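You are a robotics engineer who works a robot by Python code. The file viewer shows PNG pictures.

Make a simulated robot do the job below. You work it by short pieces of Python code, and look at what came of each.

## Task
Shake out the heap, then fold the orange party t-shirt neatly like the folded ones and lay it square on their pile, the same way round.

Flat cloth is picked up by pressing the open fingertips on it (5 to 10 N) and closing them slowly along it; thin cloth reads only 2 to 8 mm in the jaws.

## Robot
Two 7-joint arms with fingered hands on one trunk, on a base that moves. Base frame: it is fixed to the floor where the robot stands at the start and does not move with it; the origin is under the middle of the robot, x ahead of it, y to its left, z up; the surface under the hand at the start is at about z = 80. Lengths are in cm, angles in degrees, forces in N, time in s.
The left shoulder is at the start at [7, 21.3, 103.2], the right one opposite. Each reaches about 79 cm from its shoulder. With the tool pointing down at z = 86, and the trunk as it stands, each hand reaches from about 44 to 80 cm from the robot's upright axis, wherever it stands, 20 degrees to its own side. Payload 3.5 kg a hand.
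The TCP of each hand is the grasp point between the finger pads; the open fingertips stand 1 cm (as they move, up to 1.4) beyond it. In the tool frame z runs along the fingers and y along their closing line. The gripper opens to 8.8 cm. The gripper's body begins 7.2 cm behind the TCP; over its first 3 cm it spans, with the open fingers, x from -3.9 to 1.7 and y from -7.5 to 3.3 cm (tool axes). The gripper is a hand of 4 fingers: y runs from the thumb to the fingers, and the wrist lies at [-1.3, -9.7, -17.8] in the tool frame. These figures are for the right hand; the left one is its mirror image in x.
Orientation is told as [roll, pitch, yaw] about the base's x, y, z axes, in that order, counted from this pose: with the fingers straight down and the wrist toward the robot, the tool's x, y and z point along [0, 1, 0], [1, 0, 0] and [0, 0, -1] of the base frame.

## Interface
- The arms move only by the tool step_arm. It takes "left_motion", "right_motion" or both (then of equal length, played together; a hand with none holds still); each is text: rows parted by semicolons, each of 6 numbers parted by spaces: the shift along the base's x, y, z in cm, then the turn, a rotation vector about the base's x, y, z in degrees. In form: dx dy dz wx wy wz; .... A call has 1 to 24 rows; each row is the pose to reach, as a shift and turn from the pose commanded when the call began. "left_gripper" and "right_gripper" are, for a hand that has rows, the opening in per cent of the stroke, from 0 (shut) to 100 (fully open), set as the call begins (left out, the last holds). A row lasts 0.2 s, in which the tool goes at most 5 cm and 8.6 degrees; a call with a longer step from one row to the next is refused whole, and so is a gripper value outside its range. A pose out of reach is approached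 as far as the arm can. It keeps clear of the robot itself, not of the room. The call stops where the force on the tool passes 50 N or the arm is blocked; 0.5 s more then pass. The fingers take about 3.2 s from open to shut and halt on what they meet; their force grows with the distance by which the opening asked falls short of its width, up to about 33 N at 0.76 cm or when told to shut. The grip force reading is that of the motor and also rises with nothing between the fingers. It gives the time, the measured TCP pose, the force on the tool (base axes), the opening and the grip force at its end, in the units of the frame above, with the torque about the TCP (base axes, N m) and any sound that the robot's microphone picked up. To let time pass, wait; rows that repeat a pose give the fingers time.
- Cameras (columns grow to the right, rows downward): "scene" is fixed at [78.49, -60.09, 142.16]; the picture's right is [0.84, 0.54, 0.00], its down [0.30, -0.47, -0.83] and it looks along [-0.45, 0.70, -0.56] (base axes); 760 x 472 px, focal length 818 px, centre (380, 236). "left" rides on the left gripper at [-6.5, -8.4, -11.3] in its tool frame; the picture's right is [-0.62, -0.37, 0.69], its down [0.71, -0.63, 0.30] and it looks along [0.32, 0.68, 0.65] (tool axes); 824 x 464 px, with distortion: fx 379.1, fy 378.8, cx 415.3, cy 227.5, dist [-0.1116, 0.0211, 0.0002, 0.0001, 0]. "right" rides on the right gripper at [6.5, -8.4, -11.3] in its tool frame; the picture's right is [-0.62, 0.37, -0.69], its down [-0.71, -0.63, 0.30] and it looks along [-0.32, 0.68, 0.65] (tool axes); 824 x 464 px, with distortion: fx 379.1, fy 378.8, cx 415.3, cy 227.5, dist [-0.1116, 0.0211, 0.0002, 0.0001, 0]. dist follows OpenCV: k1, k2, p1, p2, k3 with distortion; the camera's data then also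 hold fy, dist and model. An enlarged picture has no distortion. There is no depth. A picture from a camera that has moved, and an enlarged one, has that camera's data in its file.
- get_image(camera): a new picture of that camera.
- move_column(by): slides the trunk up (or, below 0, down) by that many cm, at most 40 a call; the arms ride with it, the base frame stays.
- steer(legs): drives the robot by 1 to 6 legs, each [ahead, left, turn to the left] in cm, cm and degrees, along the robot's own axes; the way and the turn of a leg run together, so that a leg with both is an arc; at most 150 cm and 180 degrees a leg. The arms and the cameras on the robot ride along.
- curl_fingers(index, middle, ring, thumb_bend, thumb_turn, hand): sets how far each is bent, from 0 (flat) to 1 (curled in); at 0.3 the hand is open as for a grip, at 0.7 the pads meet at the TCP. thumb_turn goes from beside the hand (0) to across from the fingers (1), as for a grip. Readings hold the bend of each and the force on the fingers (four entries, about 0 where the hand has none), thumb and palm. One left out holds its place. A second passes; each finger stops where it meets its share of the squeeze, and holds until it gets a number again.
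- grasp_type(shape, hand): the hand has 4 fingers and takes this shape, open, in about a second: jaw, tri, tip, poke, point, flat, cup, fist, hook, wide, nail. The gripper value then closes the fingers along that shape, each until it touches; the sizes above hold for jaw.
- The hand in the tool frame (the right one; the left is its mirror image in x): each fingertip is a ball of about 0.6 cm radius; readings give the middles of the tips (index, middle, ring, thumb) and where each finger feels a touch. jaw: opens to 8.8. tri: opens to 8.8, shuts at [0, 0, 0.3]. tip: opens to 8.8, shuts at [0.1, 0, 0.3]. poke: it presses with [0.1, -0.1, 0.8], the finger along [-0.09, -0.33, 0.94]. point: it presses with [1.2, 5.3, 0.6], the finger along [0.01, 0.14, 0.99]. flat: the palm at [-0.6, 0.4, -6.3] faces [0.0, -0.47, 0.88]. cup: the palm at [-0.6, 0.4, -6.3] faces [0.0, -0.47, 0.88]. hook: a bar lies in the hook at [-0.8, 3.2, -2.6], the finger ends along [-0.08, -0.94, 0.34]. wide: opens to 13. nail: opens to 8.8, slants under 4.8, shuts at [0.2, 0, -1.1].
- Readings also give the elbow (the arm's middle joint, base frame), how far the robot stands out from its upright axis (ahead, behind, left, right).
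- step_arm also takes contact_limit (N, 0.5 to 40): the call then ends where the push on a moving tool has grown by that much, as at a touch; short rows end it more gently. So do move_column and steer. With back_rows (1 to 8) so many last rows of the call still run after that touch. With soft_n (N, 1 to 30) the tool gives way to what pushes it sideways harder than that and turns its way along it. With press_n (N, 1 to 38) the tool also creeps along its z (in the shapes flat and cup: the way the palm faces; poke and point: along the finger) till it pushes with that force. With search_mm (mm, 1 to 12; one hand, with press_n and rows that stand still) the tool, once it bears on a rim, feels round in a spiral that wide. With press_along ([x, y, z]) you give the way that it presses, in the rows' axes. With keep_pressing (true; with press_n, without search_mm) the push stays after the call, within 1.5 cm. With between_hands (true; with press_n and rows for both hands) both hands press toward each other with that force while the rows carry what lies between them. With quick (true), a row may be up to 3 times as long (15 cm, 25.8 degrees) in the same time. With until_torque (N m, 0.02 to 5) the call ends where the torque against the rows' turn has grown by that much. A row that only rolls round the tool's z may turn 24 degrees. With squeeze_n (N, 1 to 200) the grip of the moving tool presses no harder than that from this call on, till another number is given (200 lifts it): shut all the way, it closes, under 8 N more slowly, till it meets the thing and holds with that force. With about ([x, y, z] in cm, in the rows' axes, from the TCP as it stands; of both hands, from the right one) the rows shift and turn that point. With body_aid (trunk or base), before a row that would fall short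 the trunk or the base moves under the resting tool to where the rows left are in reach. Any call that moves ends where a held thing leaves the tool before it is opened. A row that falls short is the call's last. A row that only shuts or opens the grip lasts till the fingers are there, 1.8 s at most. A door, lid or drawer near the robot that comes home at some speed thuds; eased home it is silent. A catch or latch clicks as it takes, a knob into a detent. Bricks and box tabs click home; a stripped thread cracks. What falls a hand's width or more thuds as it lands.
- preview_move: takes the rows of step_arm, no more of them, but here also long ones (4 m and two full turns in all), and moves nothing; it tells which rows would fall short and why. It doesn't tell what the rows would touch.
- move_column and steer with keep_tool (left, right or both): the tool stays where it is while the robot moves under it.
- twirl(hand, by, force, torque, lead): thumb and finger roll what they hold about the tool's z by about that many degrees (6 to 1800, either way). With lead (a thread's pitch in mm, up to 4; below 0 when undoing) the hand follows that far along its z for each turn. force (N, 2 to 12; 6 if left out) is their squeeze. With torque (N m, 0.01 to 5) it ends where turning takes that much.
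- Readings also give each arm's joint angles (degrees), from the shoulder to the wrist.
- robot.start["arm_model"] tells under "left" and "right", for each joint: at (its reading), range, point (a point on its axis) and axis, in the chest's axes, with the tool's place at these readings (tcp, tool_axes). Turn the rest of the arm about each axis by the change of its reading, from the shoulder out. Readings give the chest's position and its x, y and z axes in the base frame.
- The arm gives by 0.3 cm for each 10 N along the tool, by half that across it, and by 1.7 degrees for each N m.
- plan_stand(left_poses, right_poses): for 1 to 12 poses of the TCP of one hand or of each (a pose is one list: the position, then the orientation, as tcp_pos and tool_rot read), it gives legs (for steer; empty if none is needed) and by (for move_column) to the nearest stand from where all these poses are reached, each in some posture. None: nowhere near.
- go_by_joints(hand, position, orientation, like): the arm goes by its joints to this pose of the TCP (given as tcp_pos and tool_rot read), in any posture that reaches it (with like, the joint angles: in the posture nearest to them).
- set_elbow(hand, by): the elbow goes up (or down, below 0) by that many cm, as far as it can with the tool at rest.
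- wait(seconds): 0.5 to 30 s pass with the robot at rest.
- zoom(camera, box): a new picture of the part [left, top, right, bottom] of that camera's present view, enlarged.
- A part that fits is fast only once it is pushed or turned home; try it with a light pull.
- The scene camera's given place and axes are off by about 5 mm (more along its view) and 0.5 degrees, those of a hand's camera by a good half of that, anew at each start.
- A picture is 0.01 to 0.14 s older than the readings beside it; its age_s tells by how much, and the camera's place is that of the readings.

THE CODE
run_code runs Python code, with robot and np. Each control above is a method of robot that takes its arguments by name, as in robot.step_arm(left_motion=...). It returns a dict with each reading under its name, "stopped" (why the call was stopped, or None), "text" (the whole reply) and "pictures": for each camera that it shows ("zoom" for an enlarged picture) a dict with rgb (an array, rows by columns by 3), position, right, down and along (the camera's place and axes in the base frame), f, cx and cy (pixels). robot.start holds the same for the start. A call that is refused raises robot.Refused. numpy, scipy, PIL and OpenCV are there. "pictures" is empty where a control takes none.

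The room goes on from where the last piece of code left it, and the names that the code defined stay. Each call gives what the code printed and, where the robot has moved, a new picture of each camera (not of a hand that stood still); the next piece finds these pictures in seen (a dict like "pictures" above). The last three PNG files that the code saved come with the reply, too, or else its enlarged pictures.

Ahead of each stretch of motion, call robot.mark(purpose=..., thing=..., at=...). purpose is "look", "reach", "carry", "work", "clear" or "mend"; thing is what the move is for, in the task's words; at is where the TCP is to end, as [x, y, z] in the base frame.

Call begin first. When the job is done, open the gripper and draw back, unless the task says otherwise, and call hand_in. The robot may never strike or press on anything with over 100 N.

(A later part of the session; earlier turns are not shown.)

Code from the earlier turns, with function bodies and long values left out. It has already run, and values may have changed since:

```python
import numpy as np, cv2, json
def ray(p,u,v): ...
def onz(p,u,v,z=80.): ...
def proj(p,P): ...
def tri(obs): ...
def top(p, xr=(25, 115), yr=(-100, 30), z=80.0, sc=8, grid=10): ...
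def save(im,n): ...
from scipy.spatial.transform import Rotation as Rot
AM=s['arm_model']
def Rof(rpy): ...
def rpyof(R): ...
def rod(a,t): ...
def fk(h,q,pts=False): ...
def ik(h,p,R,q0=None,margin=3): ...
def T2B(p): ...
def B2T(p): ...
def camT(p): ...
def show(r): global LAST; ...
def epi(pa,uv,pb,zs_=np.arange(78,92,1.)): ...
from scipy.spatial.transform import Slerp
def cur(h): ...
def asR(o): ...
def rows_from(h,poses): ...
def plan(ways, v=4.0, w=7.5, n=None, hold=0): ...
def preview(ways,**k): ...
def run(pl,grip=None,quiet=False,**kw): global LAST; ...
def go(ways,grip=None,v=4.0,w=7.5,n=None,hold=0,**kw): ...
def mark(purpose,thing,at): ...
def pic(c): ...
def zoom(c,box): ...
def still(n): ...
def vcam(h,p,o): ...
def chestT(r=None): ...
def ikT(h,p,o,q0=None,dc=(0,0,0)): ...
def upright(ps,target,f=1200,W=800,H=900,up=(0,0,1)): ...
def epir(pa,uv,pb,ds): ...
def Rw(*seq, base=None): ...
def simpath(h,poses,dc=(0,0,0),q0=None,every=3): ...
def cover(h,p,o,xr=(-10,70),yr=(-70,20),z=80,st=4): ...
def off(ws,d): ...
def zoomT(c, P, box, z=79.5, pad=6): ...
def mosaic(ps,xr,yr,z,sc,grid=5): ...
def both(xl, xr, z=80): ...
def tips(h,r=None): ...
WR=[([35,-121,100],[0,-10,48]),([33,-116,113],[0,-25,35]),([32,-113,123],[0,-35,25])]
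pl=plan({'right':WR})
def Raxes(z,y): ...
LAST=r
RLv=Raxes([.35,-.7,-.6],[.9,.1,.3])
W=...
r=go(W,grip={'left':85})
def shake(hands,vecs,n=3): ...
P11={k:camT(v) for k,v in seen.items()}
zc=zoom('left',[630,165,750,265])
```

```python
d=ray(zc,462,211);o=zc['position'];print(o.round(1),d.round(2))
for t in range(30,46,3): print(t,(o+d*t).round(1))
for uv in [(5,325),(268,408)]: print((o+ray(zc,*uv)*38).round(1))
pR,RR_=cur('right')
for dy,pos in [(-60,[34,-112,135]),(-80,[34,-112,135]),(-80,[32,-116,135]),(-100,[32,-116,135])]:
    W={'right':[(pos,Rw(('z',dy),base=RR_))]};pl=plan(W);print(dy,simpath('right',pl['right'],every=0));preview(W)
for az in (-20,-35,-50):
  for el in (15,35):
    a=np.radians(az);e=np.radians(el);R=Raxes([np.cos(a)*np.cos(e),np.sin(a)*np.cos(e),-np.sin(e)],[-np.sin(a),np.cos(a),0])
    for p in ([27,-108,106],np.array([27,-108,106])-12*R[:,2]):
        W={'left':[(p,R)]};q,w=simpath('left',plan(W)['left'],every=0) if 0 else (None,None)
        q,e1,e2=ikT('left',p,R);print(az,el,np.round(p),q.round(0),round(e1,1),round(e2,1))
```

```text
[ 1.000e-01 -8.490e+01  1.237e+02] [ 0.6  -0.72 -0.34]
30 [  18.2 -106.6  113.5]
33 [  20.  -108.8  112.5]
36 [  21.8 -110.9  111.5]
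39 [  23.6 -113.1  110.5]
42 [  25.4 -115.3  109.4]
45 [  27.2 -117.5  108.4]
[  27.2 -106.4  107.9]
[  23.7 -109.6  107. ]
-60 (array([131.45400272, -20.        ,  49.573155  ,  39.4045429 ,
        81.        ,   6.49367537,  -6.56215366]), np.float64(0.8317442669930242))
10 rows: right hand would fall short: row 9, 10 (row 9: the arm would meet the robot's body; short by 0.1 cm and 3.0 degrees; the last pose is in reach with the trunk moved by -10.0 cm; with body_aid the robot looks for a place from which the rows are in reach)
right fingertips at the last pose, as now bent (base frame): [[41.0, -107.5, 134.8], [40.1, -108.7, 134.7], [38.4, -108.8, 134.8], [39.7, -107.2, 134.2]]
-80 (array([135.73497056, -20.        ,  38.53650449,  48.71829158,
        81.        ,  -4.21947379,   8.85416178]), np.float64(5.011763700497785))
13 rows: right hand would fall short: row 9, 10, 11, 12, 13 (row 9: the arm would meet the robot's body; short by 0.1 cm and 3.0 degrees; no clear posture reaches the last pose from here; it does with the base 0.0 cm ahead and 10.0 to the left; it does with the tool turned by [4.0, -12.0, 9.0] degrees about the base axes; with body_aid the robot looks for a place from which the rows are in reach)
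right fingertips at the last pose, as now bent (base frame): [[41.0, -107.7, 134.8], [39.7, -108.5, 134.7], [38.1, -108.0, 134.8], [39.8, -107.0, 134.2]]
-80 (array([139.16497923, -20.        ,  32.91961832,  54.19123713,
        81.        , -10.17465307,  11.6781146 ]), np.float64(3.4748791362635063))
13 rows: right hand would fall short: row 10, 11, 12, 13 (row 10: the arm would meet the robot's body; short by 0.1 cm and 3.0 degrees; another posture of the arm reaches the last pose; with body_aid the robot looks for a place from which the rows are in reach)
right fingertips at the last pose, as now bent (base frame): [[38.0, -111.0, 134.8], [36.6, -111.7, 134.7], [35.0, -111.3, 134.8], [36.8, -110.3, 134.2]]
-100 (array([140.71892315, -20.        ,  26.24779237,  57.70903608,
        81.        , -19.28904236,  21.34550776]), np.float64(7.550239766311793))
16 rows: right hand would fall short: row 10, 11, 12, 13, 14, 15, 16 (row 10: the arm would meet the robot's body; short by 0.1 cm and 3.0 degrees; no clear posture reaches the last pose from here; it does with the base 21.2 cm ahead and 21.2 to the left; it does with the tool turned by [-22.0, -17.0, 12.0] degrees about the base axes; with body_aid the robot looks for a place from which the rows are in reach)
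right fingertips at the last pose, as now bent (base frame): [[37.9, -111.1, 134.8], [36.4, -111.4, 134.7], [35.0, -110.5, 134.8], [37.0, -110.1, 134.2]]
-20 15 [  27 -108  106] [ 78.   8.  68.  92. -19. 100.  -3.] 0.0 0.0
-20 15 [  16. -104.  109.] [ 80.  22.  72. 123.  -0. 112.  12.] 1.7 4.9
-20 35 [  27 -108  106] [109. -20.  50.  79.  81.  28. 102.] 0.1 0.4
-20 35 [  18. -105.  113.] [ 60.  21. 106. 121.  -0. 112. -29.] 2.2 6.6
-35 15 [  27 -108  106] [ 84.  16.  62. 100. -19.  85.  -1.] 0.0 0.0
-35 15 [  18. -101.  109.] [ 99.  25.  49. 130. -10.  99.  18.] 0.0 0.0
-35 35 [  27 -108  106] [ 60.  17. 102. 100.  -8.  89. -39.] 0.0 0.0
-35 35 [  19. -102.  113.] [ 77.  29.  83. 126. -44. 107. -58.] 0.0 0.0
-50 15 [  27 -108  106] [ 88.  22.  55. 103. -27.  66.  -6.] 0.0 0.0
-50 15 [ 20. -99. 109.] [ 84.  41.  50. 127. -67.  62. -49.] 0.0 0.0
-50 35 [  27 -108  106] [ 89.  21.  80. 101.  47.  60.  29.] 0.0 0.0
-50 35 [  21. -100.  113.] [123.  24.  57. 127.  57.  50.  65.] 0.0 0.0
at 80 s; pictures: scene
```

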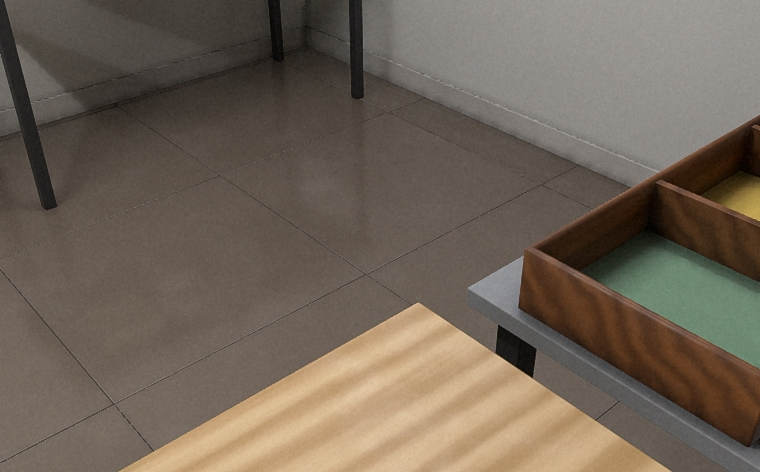

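```python
def hs(az,el,roll=0):
    a=np.radians(az);e=np.radians(el);R=Raxes([np.cos(a)*np.cos(e),np.sin(a)*np.cos(e),-np.sin(e)],[-np.sin(a),np.cos(a),0])
    return R@Rot.from_euler('z',roll,degrees=True).as_matrix()
RR2=Rw(('z',-65),('y',-32))
W={'right':[([34,-114,135],RR2)],'left':[([19,-95,114],hs(-38,22))]}
pl=plan(W);print(len(pl['left']));simpath('right',pl['right'],every=5);simpath('left',pl['left'],every=5);preview(W)
print(np.array(proj(vcam('left',[19,-95,114],hs(-38,22)),np.array([[34,-105,110.5],[34,-114,110],[34,-114,125]]))).T.round())
```

```text
14
   0 [  32. -113.  135.] [159.  -2.   7.  92. -14.   4.  -5.] 0.0 0.0
   5 [  33. -113.  135.] [160. -14.  14.  89.  18.  -1.  31.] 0.0 0.0
   10 [  34. -114.  135.] [147. -20.  24.  63.  54. -24.  41.] 0.0 0.0
   12 [  34. -114.  135.] [133. -20.  40.  35.  81. -16.  24.] 0.7 2.0
   13 [  34. -114.  135.] [134. -20.  38.  36.  81. -18.  28.] 1.2 3.3
   0 [ 13. -87. 115.] [142.  91.  31. 139.  10.  20. -43.] 0.0 0.0
   5 [ 16. -90. 115.] [135.  15. -20. 141. -81.  48. -26.] 0.1 0.1
   10 [ 18. -93. 114.] [141.   5.  20. 140.  32.  69.  87.] 0.0 0.1
   13 [ 19. -95. 114.] [137. -11.  27. 136.  64.  57. 134.] 0.0 0.0
14 rows: right hand would fall short: row 13, 14 (row 13: the arm would meet the robot's body; short by 0.2 cm and 7.0 degrees; another posture of the arm reaches the last pose; with body_aid the robot looks for a place from which the rows are in reach)
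left fingertips at the last pose, as now bent (base frame): [[34.6, -84.7, 114.3], [34.2, -84.3, 113.0], [33.9, -83.6, 111.8], [27.4, -89.6, 113.8]]
right fingertips at the last pose, as now bent (base frame): [[40.5, -109.6, 135.0], [39.3, -110.1, 134.1], [37.8, -109.6, 133.8], [39.5, -108.6, 134.4]]
[[618. 293.]
 [724. 363.]
 [935. 192.]]
at 80 s; pictures: scene
```

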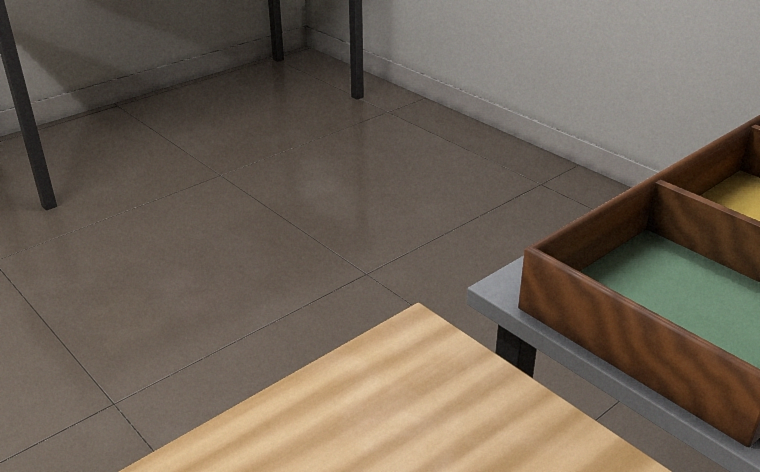

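```python
for pos,tx,ty in [([34,-114,135],20,-28),([34,-117,135],12,-30),([34,-116,133],15,-25)]:
    RR2=Rw(('z',-65),('x',tx),('y',ty))
    W={'right':[(pos,RR2)],'left':[([19,-96,113],hs(-40,22))]}
    pl=plan(W);print(pos,tx,ty,simpath('right',pl['right'],every=0));preview(W)
```

```text
[34, -114, 135] 20 -28 (array([146.75473481, -16.16330276,  14.37518929,  57.16396925,
        35.15007117, -45.59696612,  60.40252418]), np.float64(0.00018326626793531517))
15 rows: every row is in reach
left fingertips at the last pose, as now bent (base frame): [[34.4, -85.8, 113.3], [34.1, -85.4, 112.0], [33.7, -84.7, 110.8], [27.0, -90.5, 112.8]]
right fingertips at the last pose, as now bent (base frame): [[40.5, -109.5, 135.0], [39.5, -109.9, 133.9], [37.8, -109.6, 133.7], [39.4, -108.5, 134.7]]
[34, -117, 135] 12 -30 (array([147.23338857, -18.44619643,  11.02553383,  59.51640974,
        39.38558895, -42.69775998,  58.03045482]), np.float64(0.00019964655548974764))
14 rows: every row is in reach
left fingertips at the last pose, as now bent (base frame): [[34.4, -85.8, 113.3], [34.1, -85.4, 112.0], [33.7, -84.7, 110.8], [27.0, -90.5, 112.8]]
right fingertips at the last pose, as now bent (base frame): [[39.6, -112.4, 135.0], [38.6, -112.9, 134.0], [37.0, -112.5, 133.7], [38.6, -111.4, 134.5]]
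[34, -116, 133] 15 -25 (array([144.47761456, -18.0483282 ,  10.55674179,  56.45669186,
        37.03776737, -47.80316588,  57.87270917]), np.float64(0.0002077044776509859))
15 rows: every row is in reach
left fingertips at the last pose, as now bent (base frame): [[34.4, -85.8, 113.3], [34.1, -85.4, 112.0], [33.7, -84.7, 110.8], [27.0, -90.5, 112.8]]
right fingertips at the last pose, as now bent (base frame): [[39.9, -111.4, 132.9], [38.8, -111.8, 132.0], [37.2, -111.5, 131.8], [38.8, -110.4, 132.6]]
at 80 s; pictures: scene
```

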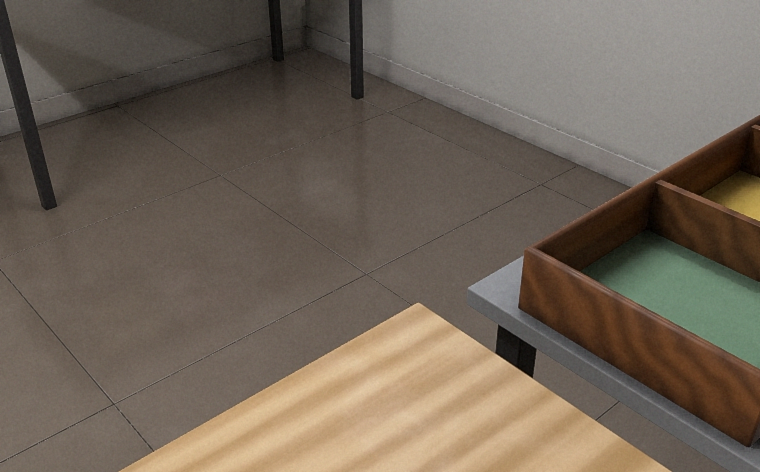

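```python
RR2=Rw(('z',-65),('x',15),('y',-28))
W={'right':[([34,-116,135],RR2)],'left':[([18,-95,113],hs(-40,22))]}
mark('reach','second hem corner of the t-shirt',[33,-107,110])
r=go(W,grip={'left':70},hold=3)
```

```text
t 84.9 stopped None
left T [ 17.99 -94.96 113.03] rot [-68.2   0.2  50.1] F [2.0, -0.3, 1.6] w 6.33 gf 0.0 ff [0.0, 0.1, 0.0, 0.0, 0.0, 0.0] q [102.8, 46.5, 46.2, 138.8, -40.2, 82.1, -25.5] elb [ -4. -66. 129.]
right T [  34.06 -116.05  135.02] rot [ 31.2   0.2 -61.3] F [-0.2, 0.2, -0.8] w 0.0 gf 32.7 ff [0.1, 0.0, 0.1, 0.0, 0.0, 0.0] q [139.2, -13.5, 30.8, 43.6, 66.4, -35.9, 33.8] elb [  -5. -120.  146.]
base T [ -32.78 -107.15] 0.6 chest z 126.23
["left joints allow a turn about the tool's z of: [0.0, 0.0]", "right joints allow a turn about the tool's z of: [0.0, -160.0]"]
at 85 s; pictures: scene, right, left
```

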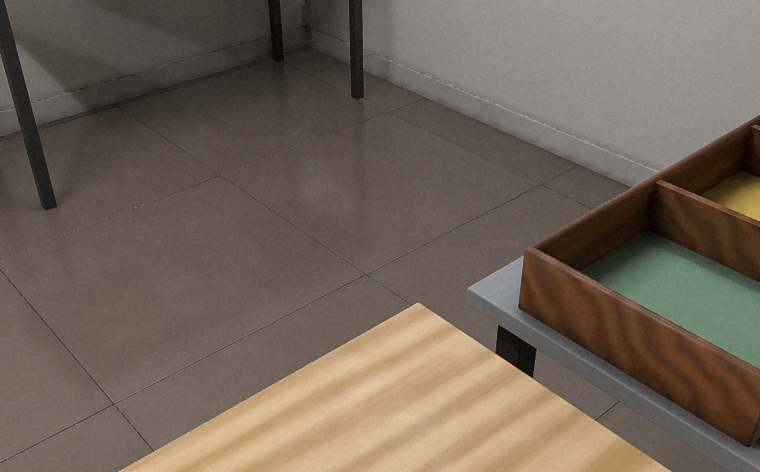

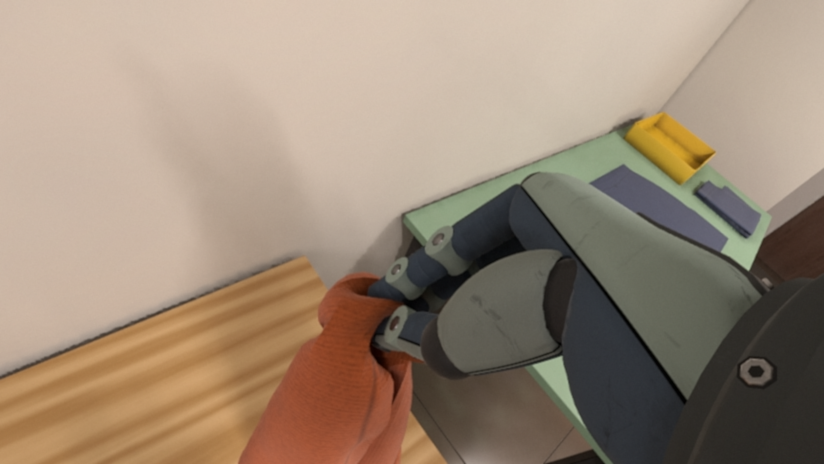

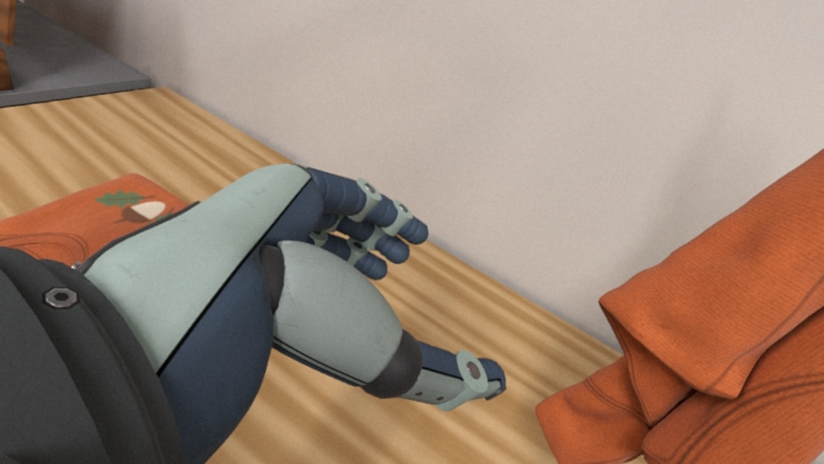

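```python
P12={k:camT(v) for k,v in seen.items()}
zd=zoom('left',[560,230,824,464])
U=upright([P12['left'],zd],[33,-113,110],f=1100,W=800,H=700);save(U['rgb'],'a.png')
def moved(p,c0,c1,ang):
    R=Rot.from_euler('z',ang,degrees=True).as_matrix();q=dict(p);q['position']=R@(p['position']-np.array(c0))+np.array(c1)
    for k in('right','down','along'): q[k]=R@p[k]
    return q
for ang in (-30,-45,-60,-75,-90):
    m=moved(P11['left'],[31.9,-113,135.15],[34.06,-116.05,135.02],ang)
    print(ang,[(X.round(1).tolist(),round(res[0],2)) for X,res in [tri([(m,*a),(P12['left'],*b)]) for a,b in [((701,212),(735,398)),((594,232),(600,302)),((664,254),(650,425))]]])
```

```text
-30 [([27.2, -113.1, 110.1], np.float64(0.28)), ([33.2, -105.2, 108.6], np.float64(0.63)), ([29.1, -112.5, 104.4], np.float64(0.79))]
-45 [([28.0, -113.7, 109.4], np.float64(0.43)), ([36.0, -106.3, 107.6], np.float64(1.2)), ([30.2, -113.4, 103.4], np.float64(0.78))]
-60 [([28.4, -113.8, 109.0], np.float64(0.66)), ([38.1, -107.3, 107.0], np.float64(1.79)), ([30.6, -113.8, 102.8], np.float64(0.68))]
-75 [([28.4, -113.7, 108.7], np.float64(0.94)), ([39.9, -108.3, 106.5], np.float64(2.44)), ([30.8, -114.0, 102.5], np.float64(0.52))]
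-90 [([28.4, -113.4, 108.5], np.float64(1.29)), ([41.4, -109.5, 106.1], np.float64(3.17)), ([30.8, -113.9, 102.2], np.float64(0.31))]
at 86 s; pictures: a.png
```

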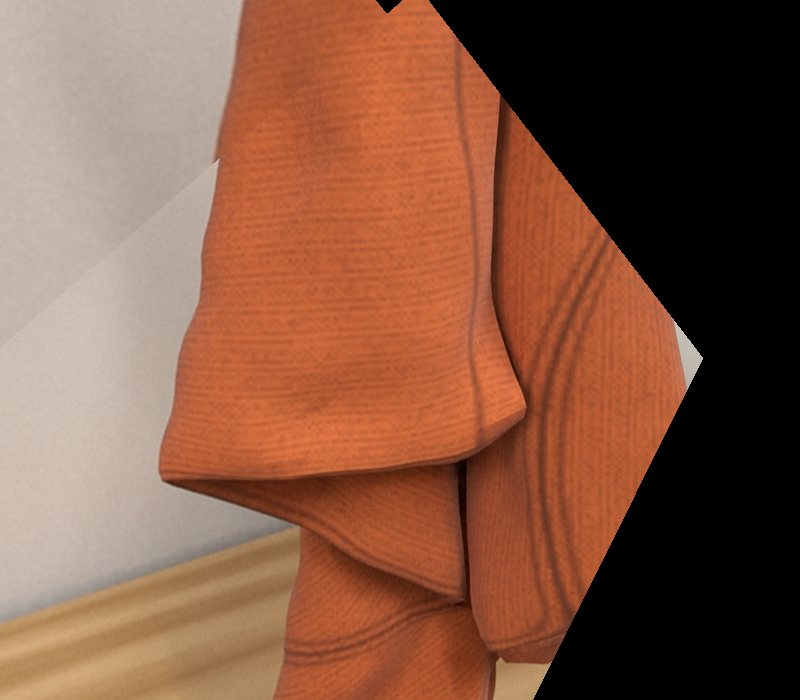

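```python
C1=np.array([27.3,-112.5,110.3])
res=[]
for az in (-40,-25,-10,5):
  for el in (-25,-10,10,25):
    for roll in (0,-45,-90):
        R=hs(az,el,roll)
        q,e1,e2=ikT('left',C1-8*R[:,2],R);q2,e3,e4=ikT('left',C1,R,q)
        if max(e1,e3)<0.3 and max(e2,e4)<1: print(az,el,roll,'y',R[:,1].round(2),q.round(0),q2.round(0))
```

```text
-40 -25 0 y [ 0.64  0.77 -0.  ] [ 33.   7.  94.  80. -81.  12. -56.] [ 40.  -3. 100.  65. -73.  14. -52.]
-40 -25 -45 y [ 0.68  0.35 -0.64] [ 67.  17.  56. 101. -81.  55.  -1.] [ 68.  14.  71.  92. -55.  56.  13.]
-40 -25 -90 y [ 0.32 -0.27 -0.91] [ 78.  36.  62. 112. -30.  34.  71.] [ 82.  27.  70. 100. -15.  33.  84.]
-40 -10 0 y [0.64 0.77 0.  ] [104. -12.  18. 106. -39. 106.  42.] [ 96.  -6.  34.  89. -31.  92.  31.]
-40 -10 -45 y [ 0.55  0.46 -0.7 ] [ 75.  26.  64. 116. -53.  72.   8.] [ 63.  19.  91. 101. -23.  66.  14.]
-40 -10 -90 y [ 0.13 -0.11 -0.98] [ 92.  38.  69. 119.  10.  38. 101.] [ 93.  25.  73. 102.  16.  31. 107.]
-40 10 0 y [ 0.64  0.77 -0.  ] [102.  12.  42. 118. -41.  93.  -1.] [ 85.  12.  63.  98. -29.  82.  -9.]
-40 10 -45 y [ 0.36  0.62 -0.7 ] [ 56.  17. 101. 117. -68.  95. -51.] [ 42.  -2. 124.  97. -48.  80. -57.]
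-40 25 0 y [0.64 0.77 0.  ] [ 78.  22.  79. 118. -45.  95. -51.] [ 66.  12.  92.  98. -37.  83. -54.]
-40 25 -45 y [ 0.23  0.73 -0.64] [ 53.   8. 121. 111. -39. 112. -48.] [ 50.  -3. 126.  91. -36.  97. -52.]
-25 -25 -45 y [ 0.57  0.51 -0.64] [ 94. -10.  27. 100. -56. 104.  58.] [ 85.   0.  51.  87. -43.  87.  46.]
-25 -25 -90 y [ 0.38 -0.18 -0.91] [ 66.  25.  69. 112. -49.  55.  50.] [ 66.  21.  86. 100. -21.  52.  66.]
-25 -10 -45 y [ 0.41  0.59 -0.7 ] [ 90.   6.  49. 110. -55. 100.  30.] [ 72.   8.  77.  93. -40.  85.  17.]
-25 -10 -90 y [ 0.16 -0.07 -0.98] [ 20.   8. 136. 121. -11.  70.  13.] [ 28.  -4. 144. 103.  -3.  66.  13.]
-25 10 0 y [0.42 0.91 0.  ] [ 88.   9.  64. 111. -16. 112.   5.] [ 81.   4.  70.  91. -14.  98.   1.]
-25 10 -45 y [ 0.19  0.69 -0.7 ] [ 76.  11.  79. 111. -61. 112. -13.] [ 60.   1. 100.  89. -51.  95. -26.]
-25 10 -90 y [-0.16  0.07 -0.98] [ 54.   6. 112. 111. -81. 112. -27.] [ 41. -17. 141.  89. -62.  91. -43.]
-25 25 0 y [0.42 0.91 0.  ] [ 70.  13.  95. 112.  -2. 112. -18.] [ 71.   6.  93.  91.  -2.  99. -16.]
-10 -25 -45 y [ 0.42  0.64 -0.64] [ 79.  -5.  58.  92.  -9. 112.  75.] [80. -4. 66. 79. -7. 99. 68.]
-10 -25 -90 y [ 0.42 -0.07 -0.91] [ 44.   6.  87. 101. -81.  55.   4.] [ 46.   4. 103.  92. -54.  56.  18.]
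-10 -10 -45 y [ 0.24  0.68 -0.7 ] [ 72.   4.  79. 101.  -2. 112.  57.] [72.  0. 86. 84.  0. 99. 52.]
-10 -10 -90 y [ 0.17 -0.03 -0.98] [ 69.   8.  73. 109. -75.  91.  27.] [ 46.   2. 113.  96. -40.  74.  20.]
-10 10 -90 y [-0.17  0.03 -0.98] [ 60.   3. 104. 107. -61. 112.  10.] [ 48. -10. 126.  87. -51.  94.  -4.]
5 -25 -90 y [ 0.42  0.04 -0.91] [ 83. -12.  45.  88. -68. 106.  68.] [ 73.  -2.  69.  81. -54.  87.  58.]
5 -10 -90 y [ 0.17  0.02 -0.98] [ 78.  -5.  66.  96. -68. 109.  49.] [ 63.  -3.  92.  83. -53.  89.  36.]
5 10 -90 y [-0.17 -0.02 -0.98] [ 50.  -7. 121. 100.  -3. 112.  59.] [ 52.  -9. 129.  84.  -1.  99.  54.]
at 86 s; pictures: none, as the robot has not moved
```

```python
pR,RR_=cur('right');rng=np.random.default_rng(0)
for dy in (-25,-40,-55):
  for pos in ([34,-116,135],[34,-118,128],[30,-120,128]):
    R=Rw(('z',dy),base=RR_);sol=[]
    for i in range(6):
        rg=np.array(AM['right']['range']);q0=LAST['right_joint angles'] if i==0 else rng.uniform(rg[:,0],rg[:,1])
        q,e1,e2=ikT('right',pos,R,q0)
        if e1<.3 and e2<1: sol.append((i,q.round(0).tolist()))
    print(dy,pos,sol[:3])
for az in (-40,-25,-10):
  for el in (-25,-10,10):
    for roll in (45,90):
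        R=hs(az,el,roll)
        q,e1,e2=ikT('left',C1-8*R[:,2],R);q2,e3,e4=ikT('left',C1,R,q)
        if max(e1,e3)<0.3 and max(e2,e4)<1: print(az,el,roll,'y',R[:,1].round(2),q.round(0),q2.round(0))
```

```text
-25 [34, -116, 135] [(2, [104.0, -15.0, 128.0, 24.0, -37.0, 112.0, -104.0]), (3, [107.0, -19.0, 130.0, 15.0, -42.0, 108.0, -108.0]), (5, [104.0, -15.0, 128.0, 24.0, -37.0, 112.0, -104.0])]
-25 [34, -118, 128] [(1, [98.0, -17.0, 117.0, 16.0, -74.0, 112.0, -134.0])]
-25 [30, -120, 128] [(0, [137.0, -15.0, 32.0, 55.0, 81.0, -31.0, 55.0]), (1, [142.0, -20.0, 19.0, 63.0, 65.0, -41.0, 66.0]), (2, [142.0, -20.0, 19.0, 63.0, 65.0, -41.0, 66.0])]
-40 [34, -116, 135] []
-40 [34, -118, 128] [(1, [100.0, -19.0, 122.0, 13.0, -41.0, 112.0, -93.0]), (2, [113.0, -19.0, -34.0, 5.0, -39.0, -100.0, 158.0]), (5, [114.0, -20.0, -35.0, 9.0, -40.0, -98.0, 159.0])]
-40 [30, -120, 128] []
-55 [34, -116, 135] []
-55 [34, -118, 128] []
-55 [30, -120, 128] []
-40 -10 45 y [0.36 0.62 0.7 ] [ 37.  14.  90.  82. -81.  -0. -95.] [ 42.  -0.  97.  60. -73.  -1. -88.]
-40 -10 90 y [-0.13  0.11  0.98] [  45.   17.   83.   68.  -81.  -21. -114.] [  45.   -0.   98.   42.  -72.  -31. -107.]
-40 10 45 y [0.55 0.46 0.7 ] [  54.   23.   77.  107.  -81.   30. -112.] [ 55.  13.  82.  85. -69.  31. -98.]
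-40 10 90 y [ 0.13 -0.11  0.98] [  75.   27.   50.   98.  -81.   14. -120.] [  71.   15.   57.   74.  -72.   14. -107.]
at 86 s; pictures: none, as the robot has not moved
```

```python
RG=hs(-30,8,10)
p=C1-8.5*RG[:,2]+1.2*RG[:,1];print(p)
W={'left':[(p,RG)]};preview(W)
r=go(W,v=3,grip={'left':60})
```

```text
[  20.62642281 -107.28241876  111.68932125]
5 rows: every row is in reach
left fingertips at the last pose, as now bent (base frame): [[31.7, -97.1, 112.7], [31.8, -96.7, 111.4], [31.7, -96.2, 110.0], [26.3, -101.8, 110.9]]
t 87.4 stopped None
left T [  20.5  -107.39  111.52] rot [-82.  -10.   58.7] F [1.8, 0.1, 1.2] w 5.39 gf 0.0 ff [0.1, 0.0, 0.0, 0.0, 0.1, 0.0] q [102.0, 4.3, 41.9, 115.1, -28.4, 109.1, 7.8] elb [  3. -85. 130.]
right T [  34.04 -116.16  134.97] rot [ 31.3   0.3 -61.3] F [-0.2, -0.1, -0.6] w 0.0 gf 32.8 ff [0.1, 0.1, 0.0, 0.1, 0.1, 0.0] q [139.4, -13.3, 31.2, 44.1, 66.5, -35.5, 33.9] elb [  -5. -120.  146.]
base T [ -32.78 -107.15] 0.6 chest z 126.25
["left joints allow a turn about the tool's z of: [50.0, -120.0]"]
at 88 s; pictures: scene, left
```

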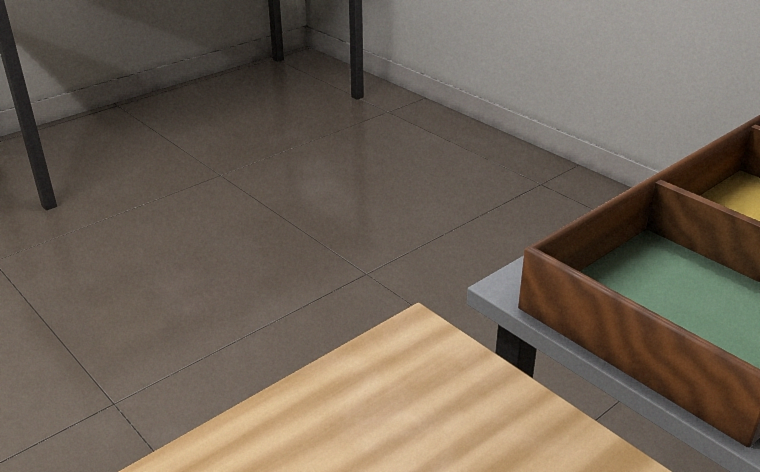

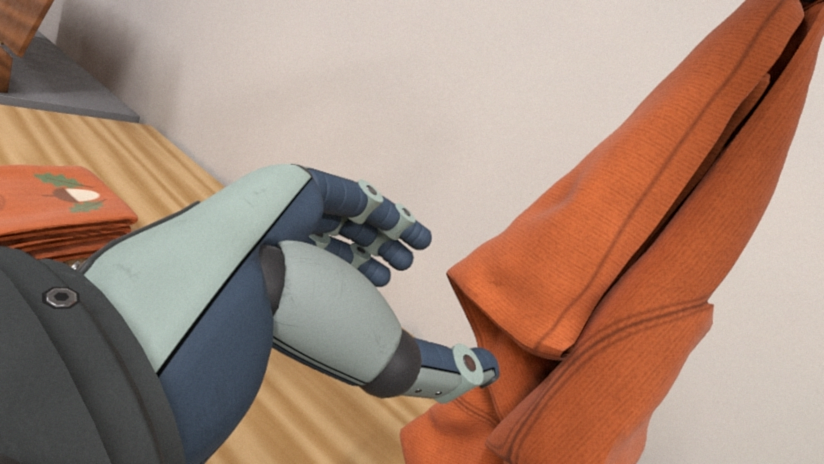

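```python
P13=camT(seen['left'])
ze=zoom('left',[430,200,720,420])
U2=upright([P13,ze],[33,-113,110],f=1100,W=800,H=700);save(U2['rgb'],'a.png')
save(epir(U,[(526,408),(160,470),(478,455),(497,315),(465,598),(545,450),(400,467)],U2,np.arange(24,44)),'b.png')
```

```text
at 88 s; pictures: a.png, b.png
```

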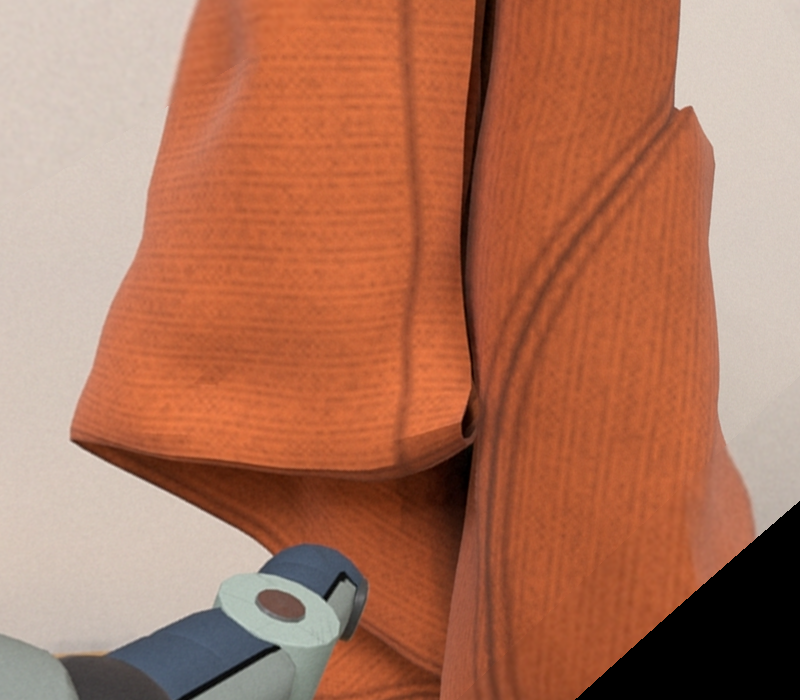

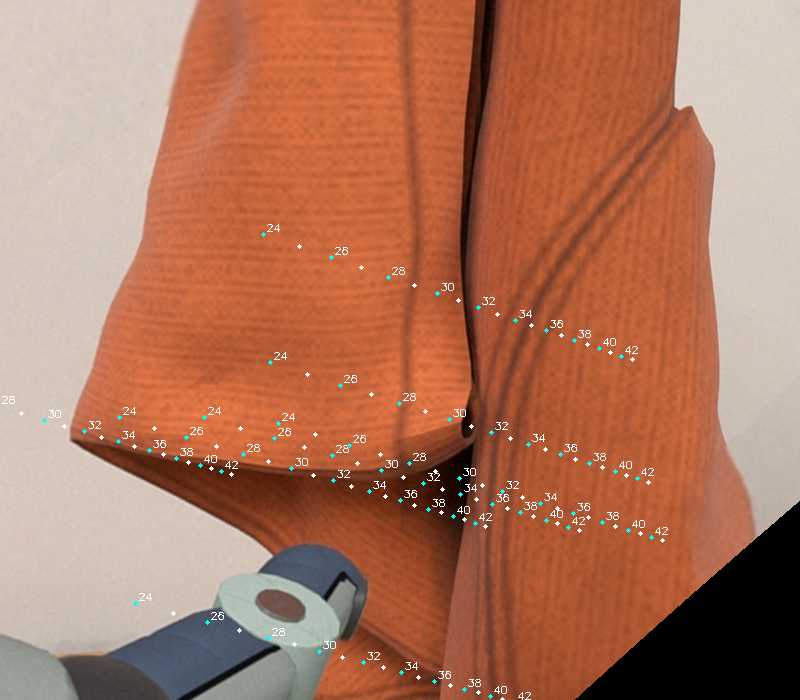

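```python
for k,(a,b) in {'corner':((526,408),(466,432)),'fold':((160,470),(72,438)),'hemline bottom':((478,455),(400,470)),'hem edge up':((497,315),(464,300)),'zfold':((465,598),(440,680)),'raglan':((545,450),(492,490))}.items():
    X,res=tri([(U,*a),(U2,*b)]);print(k,X.round(1),np.round(res[0],2))
print(U['position'],U2['position'])
for a in [(600,255),(560,350),(550,570)]:
    im=epir(U,[a],U2,np.arange(26,40));
save(epir(U,[(600,255),(555,350),(550,570),(470,560),(495,150),(458,150)],U2,np.arange(26,40)),'a.png')
```

```text
corner [  27.8 -113.9  109.8] 0.07
fold [  32.7 -104.9  108.2] 0.11
hemline bottom [  28.1 -112.5  108.8] 0.06
hem edge up [  29.5 -114.   112.1] 0.03
zfold [  30.2 -113.7  102.2] 0.03
raglan [  27.5 -114.4  108.6] 0.01
[  6.42668393 -96.1786059  123.3       ] [   6.67304665 -110.26204673  118.01      ]
at 88 s; pictures: a.png
```

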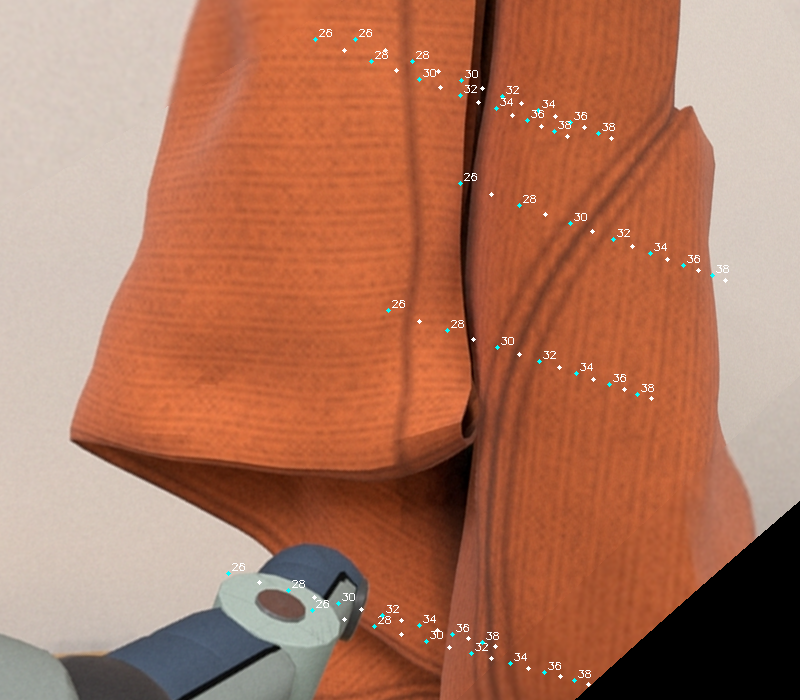

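```python
E=np.array([28.5,-110.8,108.7])
for az,el,roll in [(-40,5,90),(-45,5,75),(-50,0,90),(-40,0,60),(-50,10,90),(-35,0,45)]:
    R=hs(az,el,roll);G=E+1.8*R[:,2]+1.6*R[:,1]
    W={'left':[(G-7*R[:,2],R),(G,R)]};print(az,el,roll,G.round(1),simpath('left',plan(W)['left'],every=0));preview(W)
```

```text
-40 5 90 [  30.  -112.   110.1] (array([ 90.73887508, -20.        ,  14.23074965,  65.51473055,
        80.80766233, 112.        ,  78.46635712]), np.float64(2.1390774902469696))
16 rows: left hand would fall short: row 12, 13, 14, 15, 16 (row 12: the arm would meet the robot's body; short by 0.6 cm and 7.0 degrees; another posture of the arm reaches the last pose; with body_aid the robot looks for a place from which the rows are in reach)
left fingertips at the last pose, as now bent (base frame): [[36.6, -107.0, 113.4], [37.7, -106.3, 113.4], [38.7, -105.2, 113.5], [36.7, -106.3, 106.9]]
-45 5 75 [  30.2 -111.9  110.1] (array([ 89.38251925, -20.        ,  15.45127284,  64.24962624,
        81.        , 110.43257984,  91.77356095]), np.float64(2.1158897210549434))
14 rows: left hand would fall short: row 14 (row 14: joint 2 at its end (1 is at the shoulder); short by 1.6 cm and 0.0 degrees; another posture of the arm reaches the last pose; with body_aid the robot looks for a place from which the rows are in reach)
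left fingertips at the last pose, as now bent (base frame): [[37.5, -106.5, 113.4], [38.6, -105.8, 113.0], [39.7, -104.9, 112.8], [36.1, -106.6, 107.0]]
-50 0 90 [  29.7 -112.2  110.3] (array([ 72.96592844, -20.        ,  -9.16285281,  33.42820282,
        81.        , 112.        , 102.51509751]), np.float64(3.908326347605671))
16 rows: left hand would fall short: row 8, 9, 10, 11, 12, 13, 14, 15, 16 (row 8: joint 6 at its end (1 is at the shoulder); short by 0.3 cm and 7.0 degrees; another posture of the arm reaches the last pose; with body_aid the robot looks for a place from which the rows are in reach)
left fingertips at the last pose, as now bent (base frame): [[36.0, -106.8, 113.6], [37.3, -106.2, 113.6], [38.4, -105.4, 113.7], [36.4, -106.6, 107.1]]
-40 0 60 [  30.4 -111.3  110.1] (array([ 95.47423204, -20.        ,  16.28895768,  72.39449987,
        37.2143609 , 100.06277257,  59.70283341]), np.float64(0.251723262753905))
11 rows: every row is in reach
left fingertips at the last pose, as now bent (base frame): [[38.4, -105.3, 113.2], [39.4, -104.7, 112.5], [40.3, -103.7, 111.9], [36.0, -106.9, 107.3]]
-50 10 90 [  29.8 -112.4  110. ] (array([ 94.22498143, -20.        ,   9.99614603,  71.2350391 ,
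        81.        , 112.        ,  86.51602759]), np.float64(3.423765561147732))
16 rows: left hand would fall short: row 13, 14, 15, 16 (row 13: joint 2, 6 at its end (1 is at the shoulder); short by 0.8 cm and 8.0 degrees; another posture of the arm reaches the last pose; with body_aid the robot looks for a place from which the rows are in reach)
left fingertips at the last pose, as now bent (base frame): [[36.3, -107.5, 113.2], [37.6, -107.0, 113.2], [38.7, -106.1, 113.3], [36.3, -106.3, 106.8]]
-35 0 45 [  30.6 -110.9  109.8] (array([ 97.61617243, -14.94425038,  17.32609146,  77.72614796,
       -13.23485242,  97.03499551,  20.5404352 ]), np.float64(0.00019905187311801395))
9 rows: every row is in reach
left fingertips at the last pose, as now bent (base frame): [[39.3, -104.4, 112.5], [40.0, -103.8, 111.6], [40.7, -102.9, 110.6], [36.0, -107.0, 107.6]]
at 88 s; pictures: scene
```

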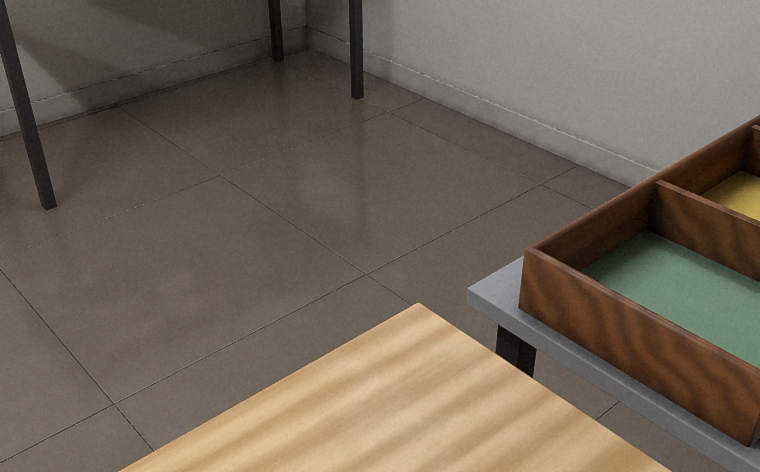

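```python
RG=hs(-40,-4,55);w=3.8
thumb=np.array([28.4,-111.2,107.55])+2.0*RG[:,2]
G=thumb+(w/2+.6)*RG[:,1];print(G)
W={'left':[(G-7*RG[:,2],RG),(G,RG)]};preview(W,v=2)
mark('reach','second hem corner of the t-shirt',G)
r=go(W,v=2,grip={'left':43});print(tips('left').round(1))
```

```text
[  30.74064469 -111.29215695  109.73240453]
13 rows: every row is in reach
left fingertips at the last pose, as now bent (base frame): [[38.8, -105.1, 112.8], [39.8, -104.5, 112.0], [40.7, -103.6, 111.2], [36.3, -107.2, 107.1]]
t 91.2 stopped None
left T [  30.83 -111.14  109.74] rot [-96.7 -55.1  55.5] F [1.3, 0.0, 1.6] w 3.74 gf 0.1 ff [0.0, 0.1, 0.0, 0.0, 0.0, 0.0] q [95.3, -20.5, 6.5, 71.8, -5.5, 100.5, 31.0] elb [  2. -96. 126.]
right T [  34.06 -116.2   134.98] rot [ 31.3   0.3 -61.3] F [0.0, 0.2, -0.7] w 0.0 gf 32.8 ff [0.1, 0.0, 0.0, 0.0, 0.0, 0.1] q [139.4, -13.5, 30.9, 43.7, 66.5, -36.0, 33.7] elb [  -5. -120.  146.]
base T [ -32.78 -107.15] 0.6 chest z 126.11
["left joints allow a turn about the tool's z of: [10.0, -290.0]"]
[[  31.6 -110.4  112. ]
 [  32.4 -109.6  111.2]
 [  33.  -108.5  110.6]
 [  30.2 -112.5  107.6]]
at 91 s; pictures: scene, left
```

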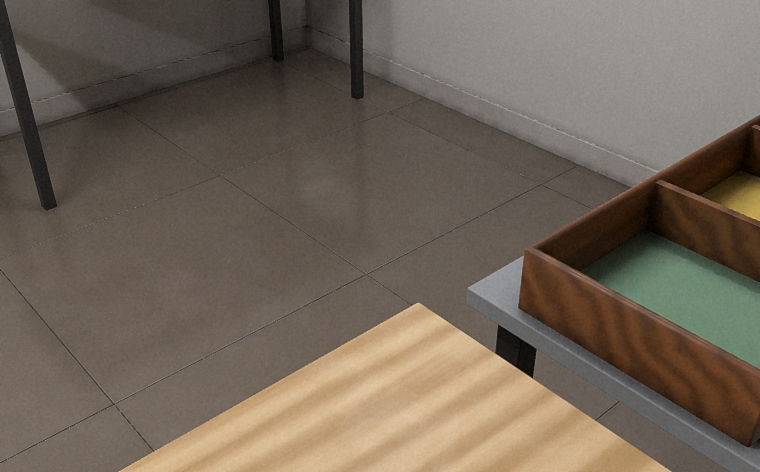

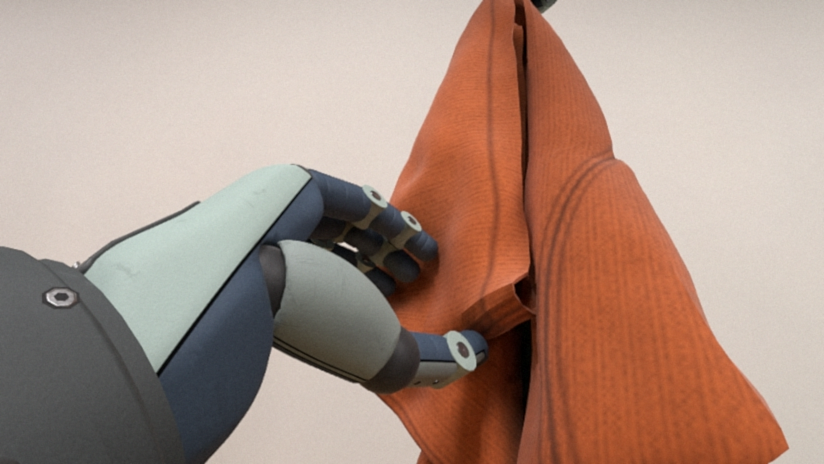

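```python
P14=camT(seen['left']);zf=zoom('left',[370,220,570,400]);im=zf['rgb'].copy()
p,R=cur('left')
for y in (-1.9,0,1.9):
    for z in (-3,-2,-1,0,1):
        u,v=proj(zf,p+R@np.array([0,y,z]));cv2.circle(im,(int(u),int(v)),2,(0,255,255),-1);cv2.putText(im,str(z),(int(u)+2,int(v)-3),0,0.35,(255,255,255),1)
for X in ([27.8,-113.9,109.8],[28.1,-112.5,108.8],[28.5,-110.8,108.7]):
    u,v=proj(zf,np.array(X));cv2.circle(im,(int(u),int(v)),4,(0,255,0),1)
save(im,'a.png');save(pic('right')['rgb'],'b.png')
```

```text
at 92 s; pictures: a.png, b.png
```

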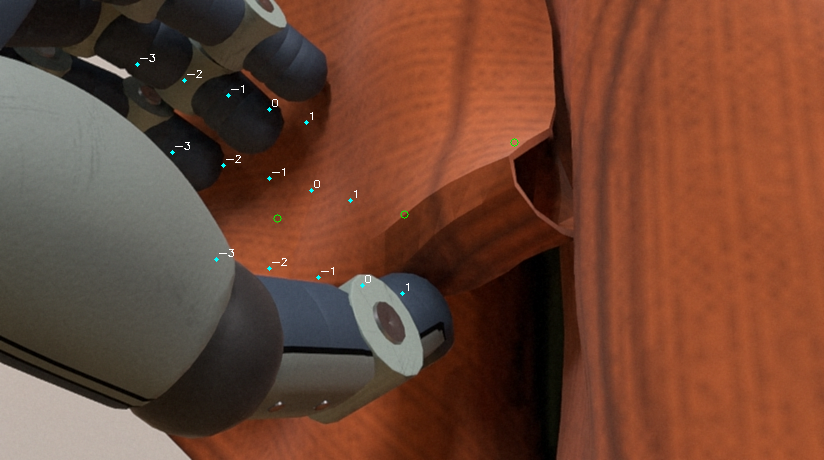

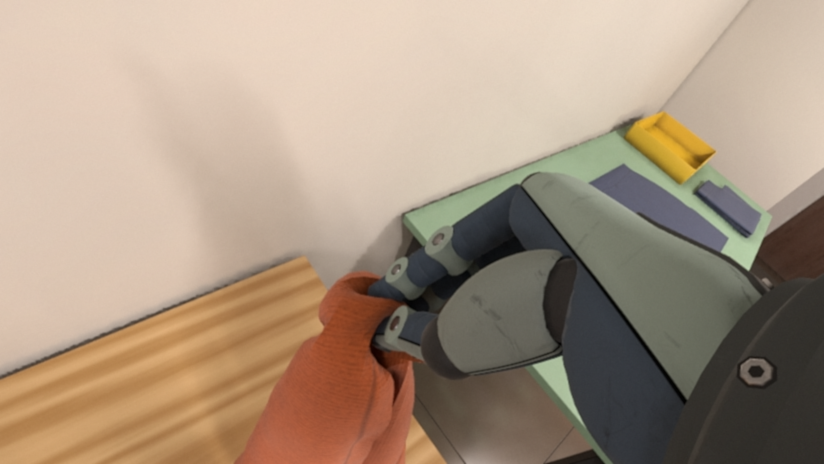

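```python
r=robot.step_arm(left_motion=still(4),left_gripper=0);show(r);print(r['left_fingertips'])
```

```text
t 94.4 stopped None
left T [  30.83 -111.14  109.76] rot [-96.7 -55.1  55.6] F [1.2, 0.1, 1.8] w 0.0 gf 33.1 ff [0.0, 0.0, 0.1, 0.1, 0.1, 0.1] q [95.3, -20.5, 6.5, 71.8, -5.5, 100.5, 31.0] elb [  2. -96. 126.]
right T [  34.06 -116.19  134.98] rot [ 31.3   0.3 -61.3] F [0.0, 0.3, -0.9] w 0.0 gf 33.3 ff [0.0, 0.0, 0.0, 0.1, 0.0, 0.1] q [139.4, -13.5, 30.9, 43.7, 66.5, -36.0, 33.7] elb [  -5. -120.  146.]
base T [ -32.78 -107.15] 0.6 chest z 126.11
[[-0.5, 0.41, 0.39], [1.01, 0.35, 0.5], [2.39, -0.01, 0.1], [-0.04, -0.79, 0.35]]
at 94 s; pictures: scene, left
```

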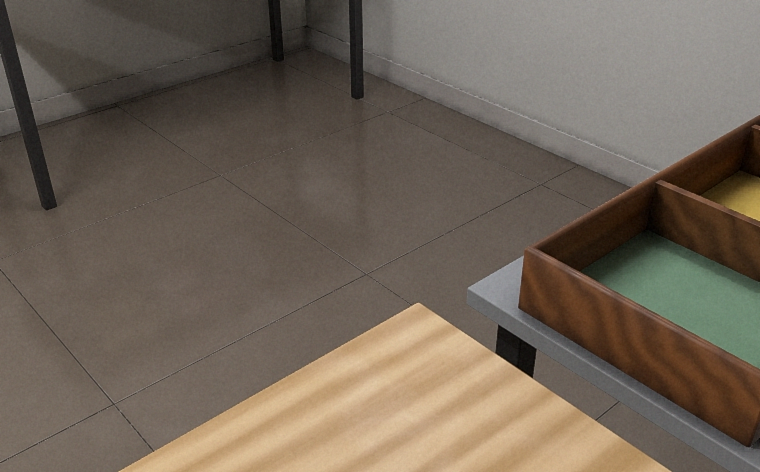

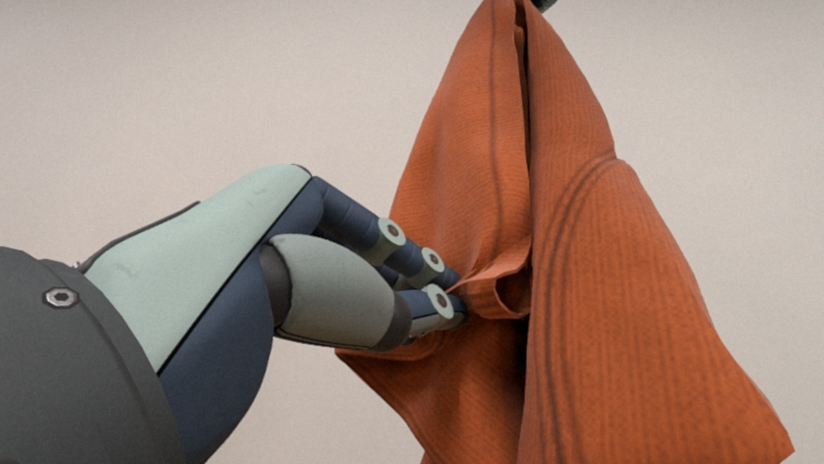

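```python
def mid(A,B,t): return Slerp([0,1],Rot.from_matrix(np.array([A,B])))([t]).as_matrix()[0]
RLh=Raxes([.35,-.6,-.7],[1,0,0]);RRh=Raxes([.35,.55,-.75],[1,0,0])
Rl0=cur('left')[1];Rr0=cur('right')[1]
W={'left':[([27,-103,116],mid(Rl0,RLh,.3)),([26,-96,126],mid(Rl0,RLh,.65)),([26,-94,135],RLh)],
   'right':[([32,-117,134],mid(Rr0,RRh,.35)),([29,-117,133],mid(Rr0,RRh,.7)),([27,-116,132],RRh)]}
pl=plan(W,v=3);print([round(np.linalg.norm(a[0]-b[0]),1) for a,b in zip(pl['left'],pl['right'])]);preview(W,v=3)
```

```text
[np.float64(25.5), np.float64(24.9), np.float64(24.3), np.float64(23.8), np.float64(23.3), np.float64(22.9), np.float64(22.6), np.float64(22.5), np.float64(22.4), np.float64(22.3), np.float64(22.2), np.float64(22.1), np.float64(22.2), np.float64(22.2)]
14 rows: left hand would fall short: row 7, 8, 9, 10, 11, 12, 13, 14 (row 7: the arm would meet the robot's body; short by 1.7 cm and 3.0 degrees; another posture of the arm reaches the last pose; with body_aid the robot looks for a place from which the rows are in reach)
left fingertips at the last pose, as now bent (base frame): [[38.1, -88.6, 135.2], [38.4, -87.6, 134.1], [38.2, -86.3, 133.5], [37.1, -88.1, 134.6]]
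right fingertips at the last pose, as now bent (base frame): [[32.9, -108.7, 132.1], [33.0, -109.9, 131.1], [31.9, -110.9, 130.5], [31.7, -109.1, 131.2]]
at 94 s; pictures: scene
```

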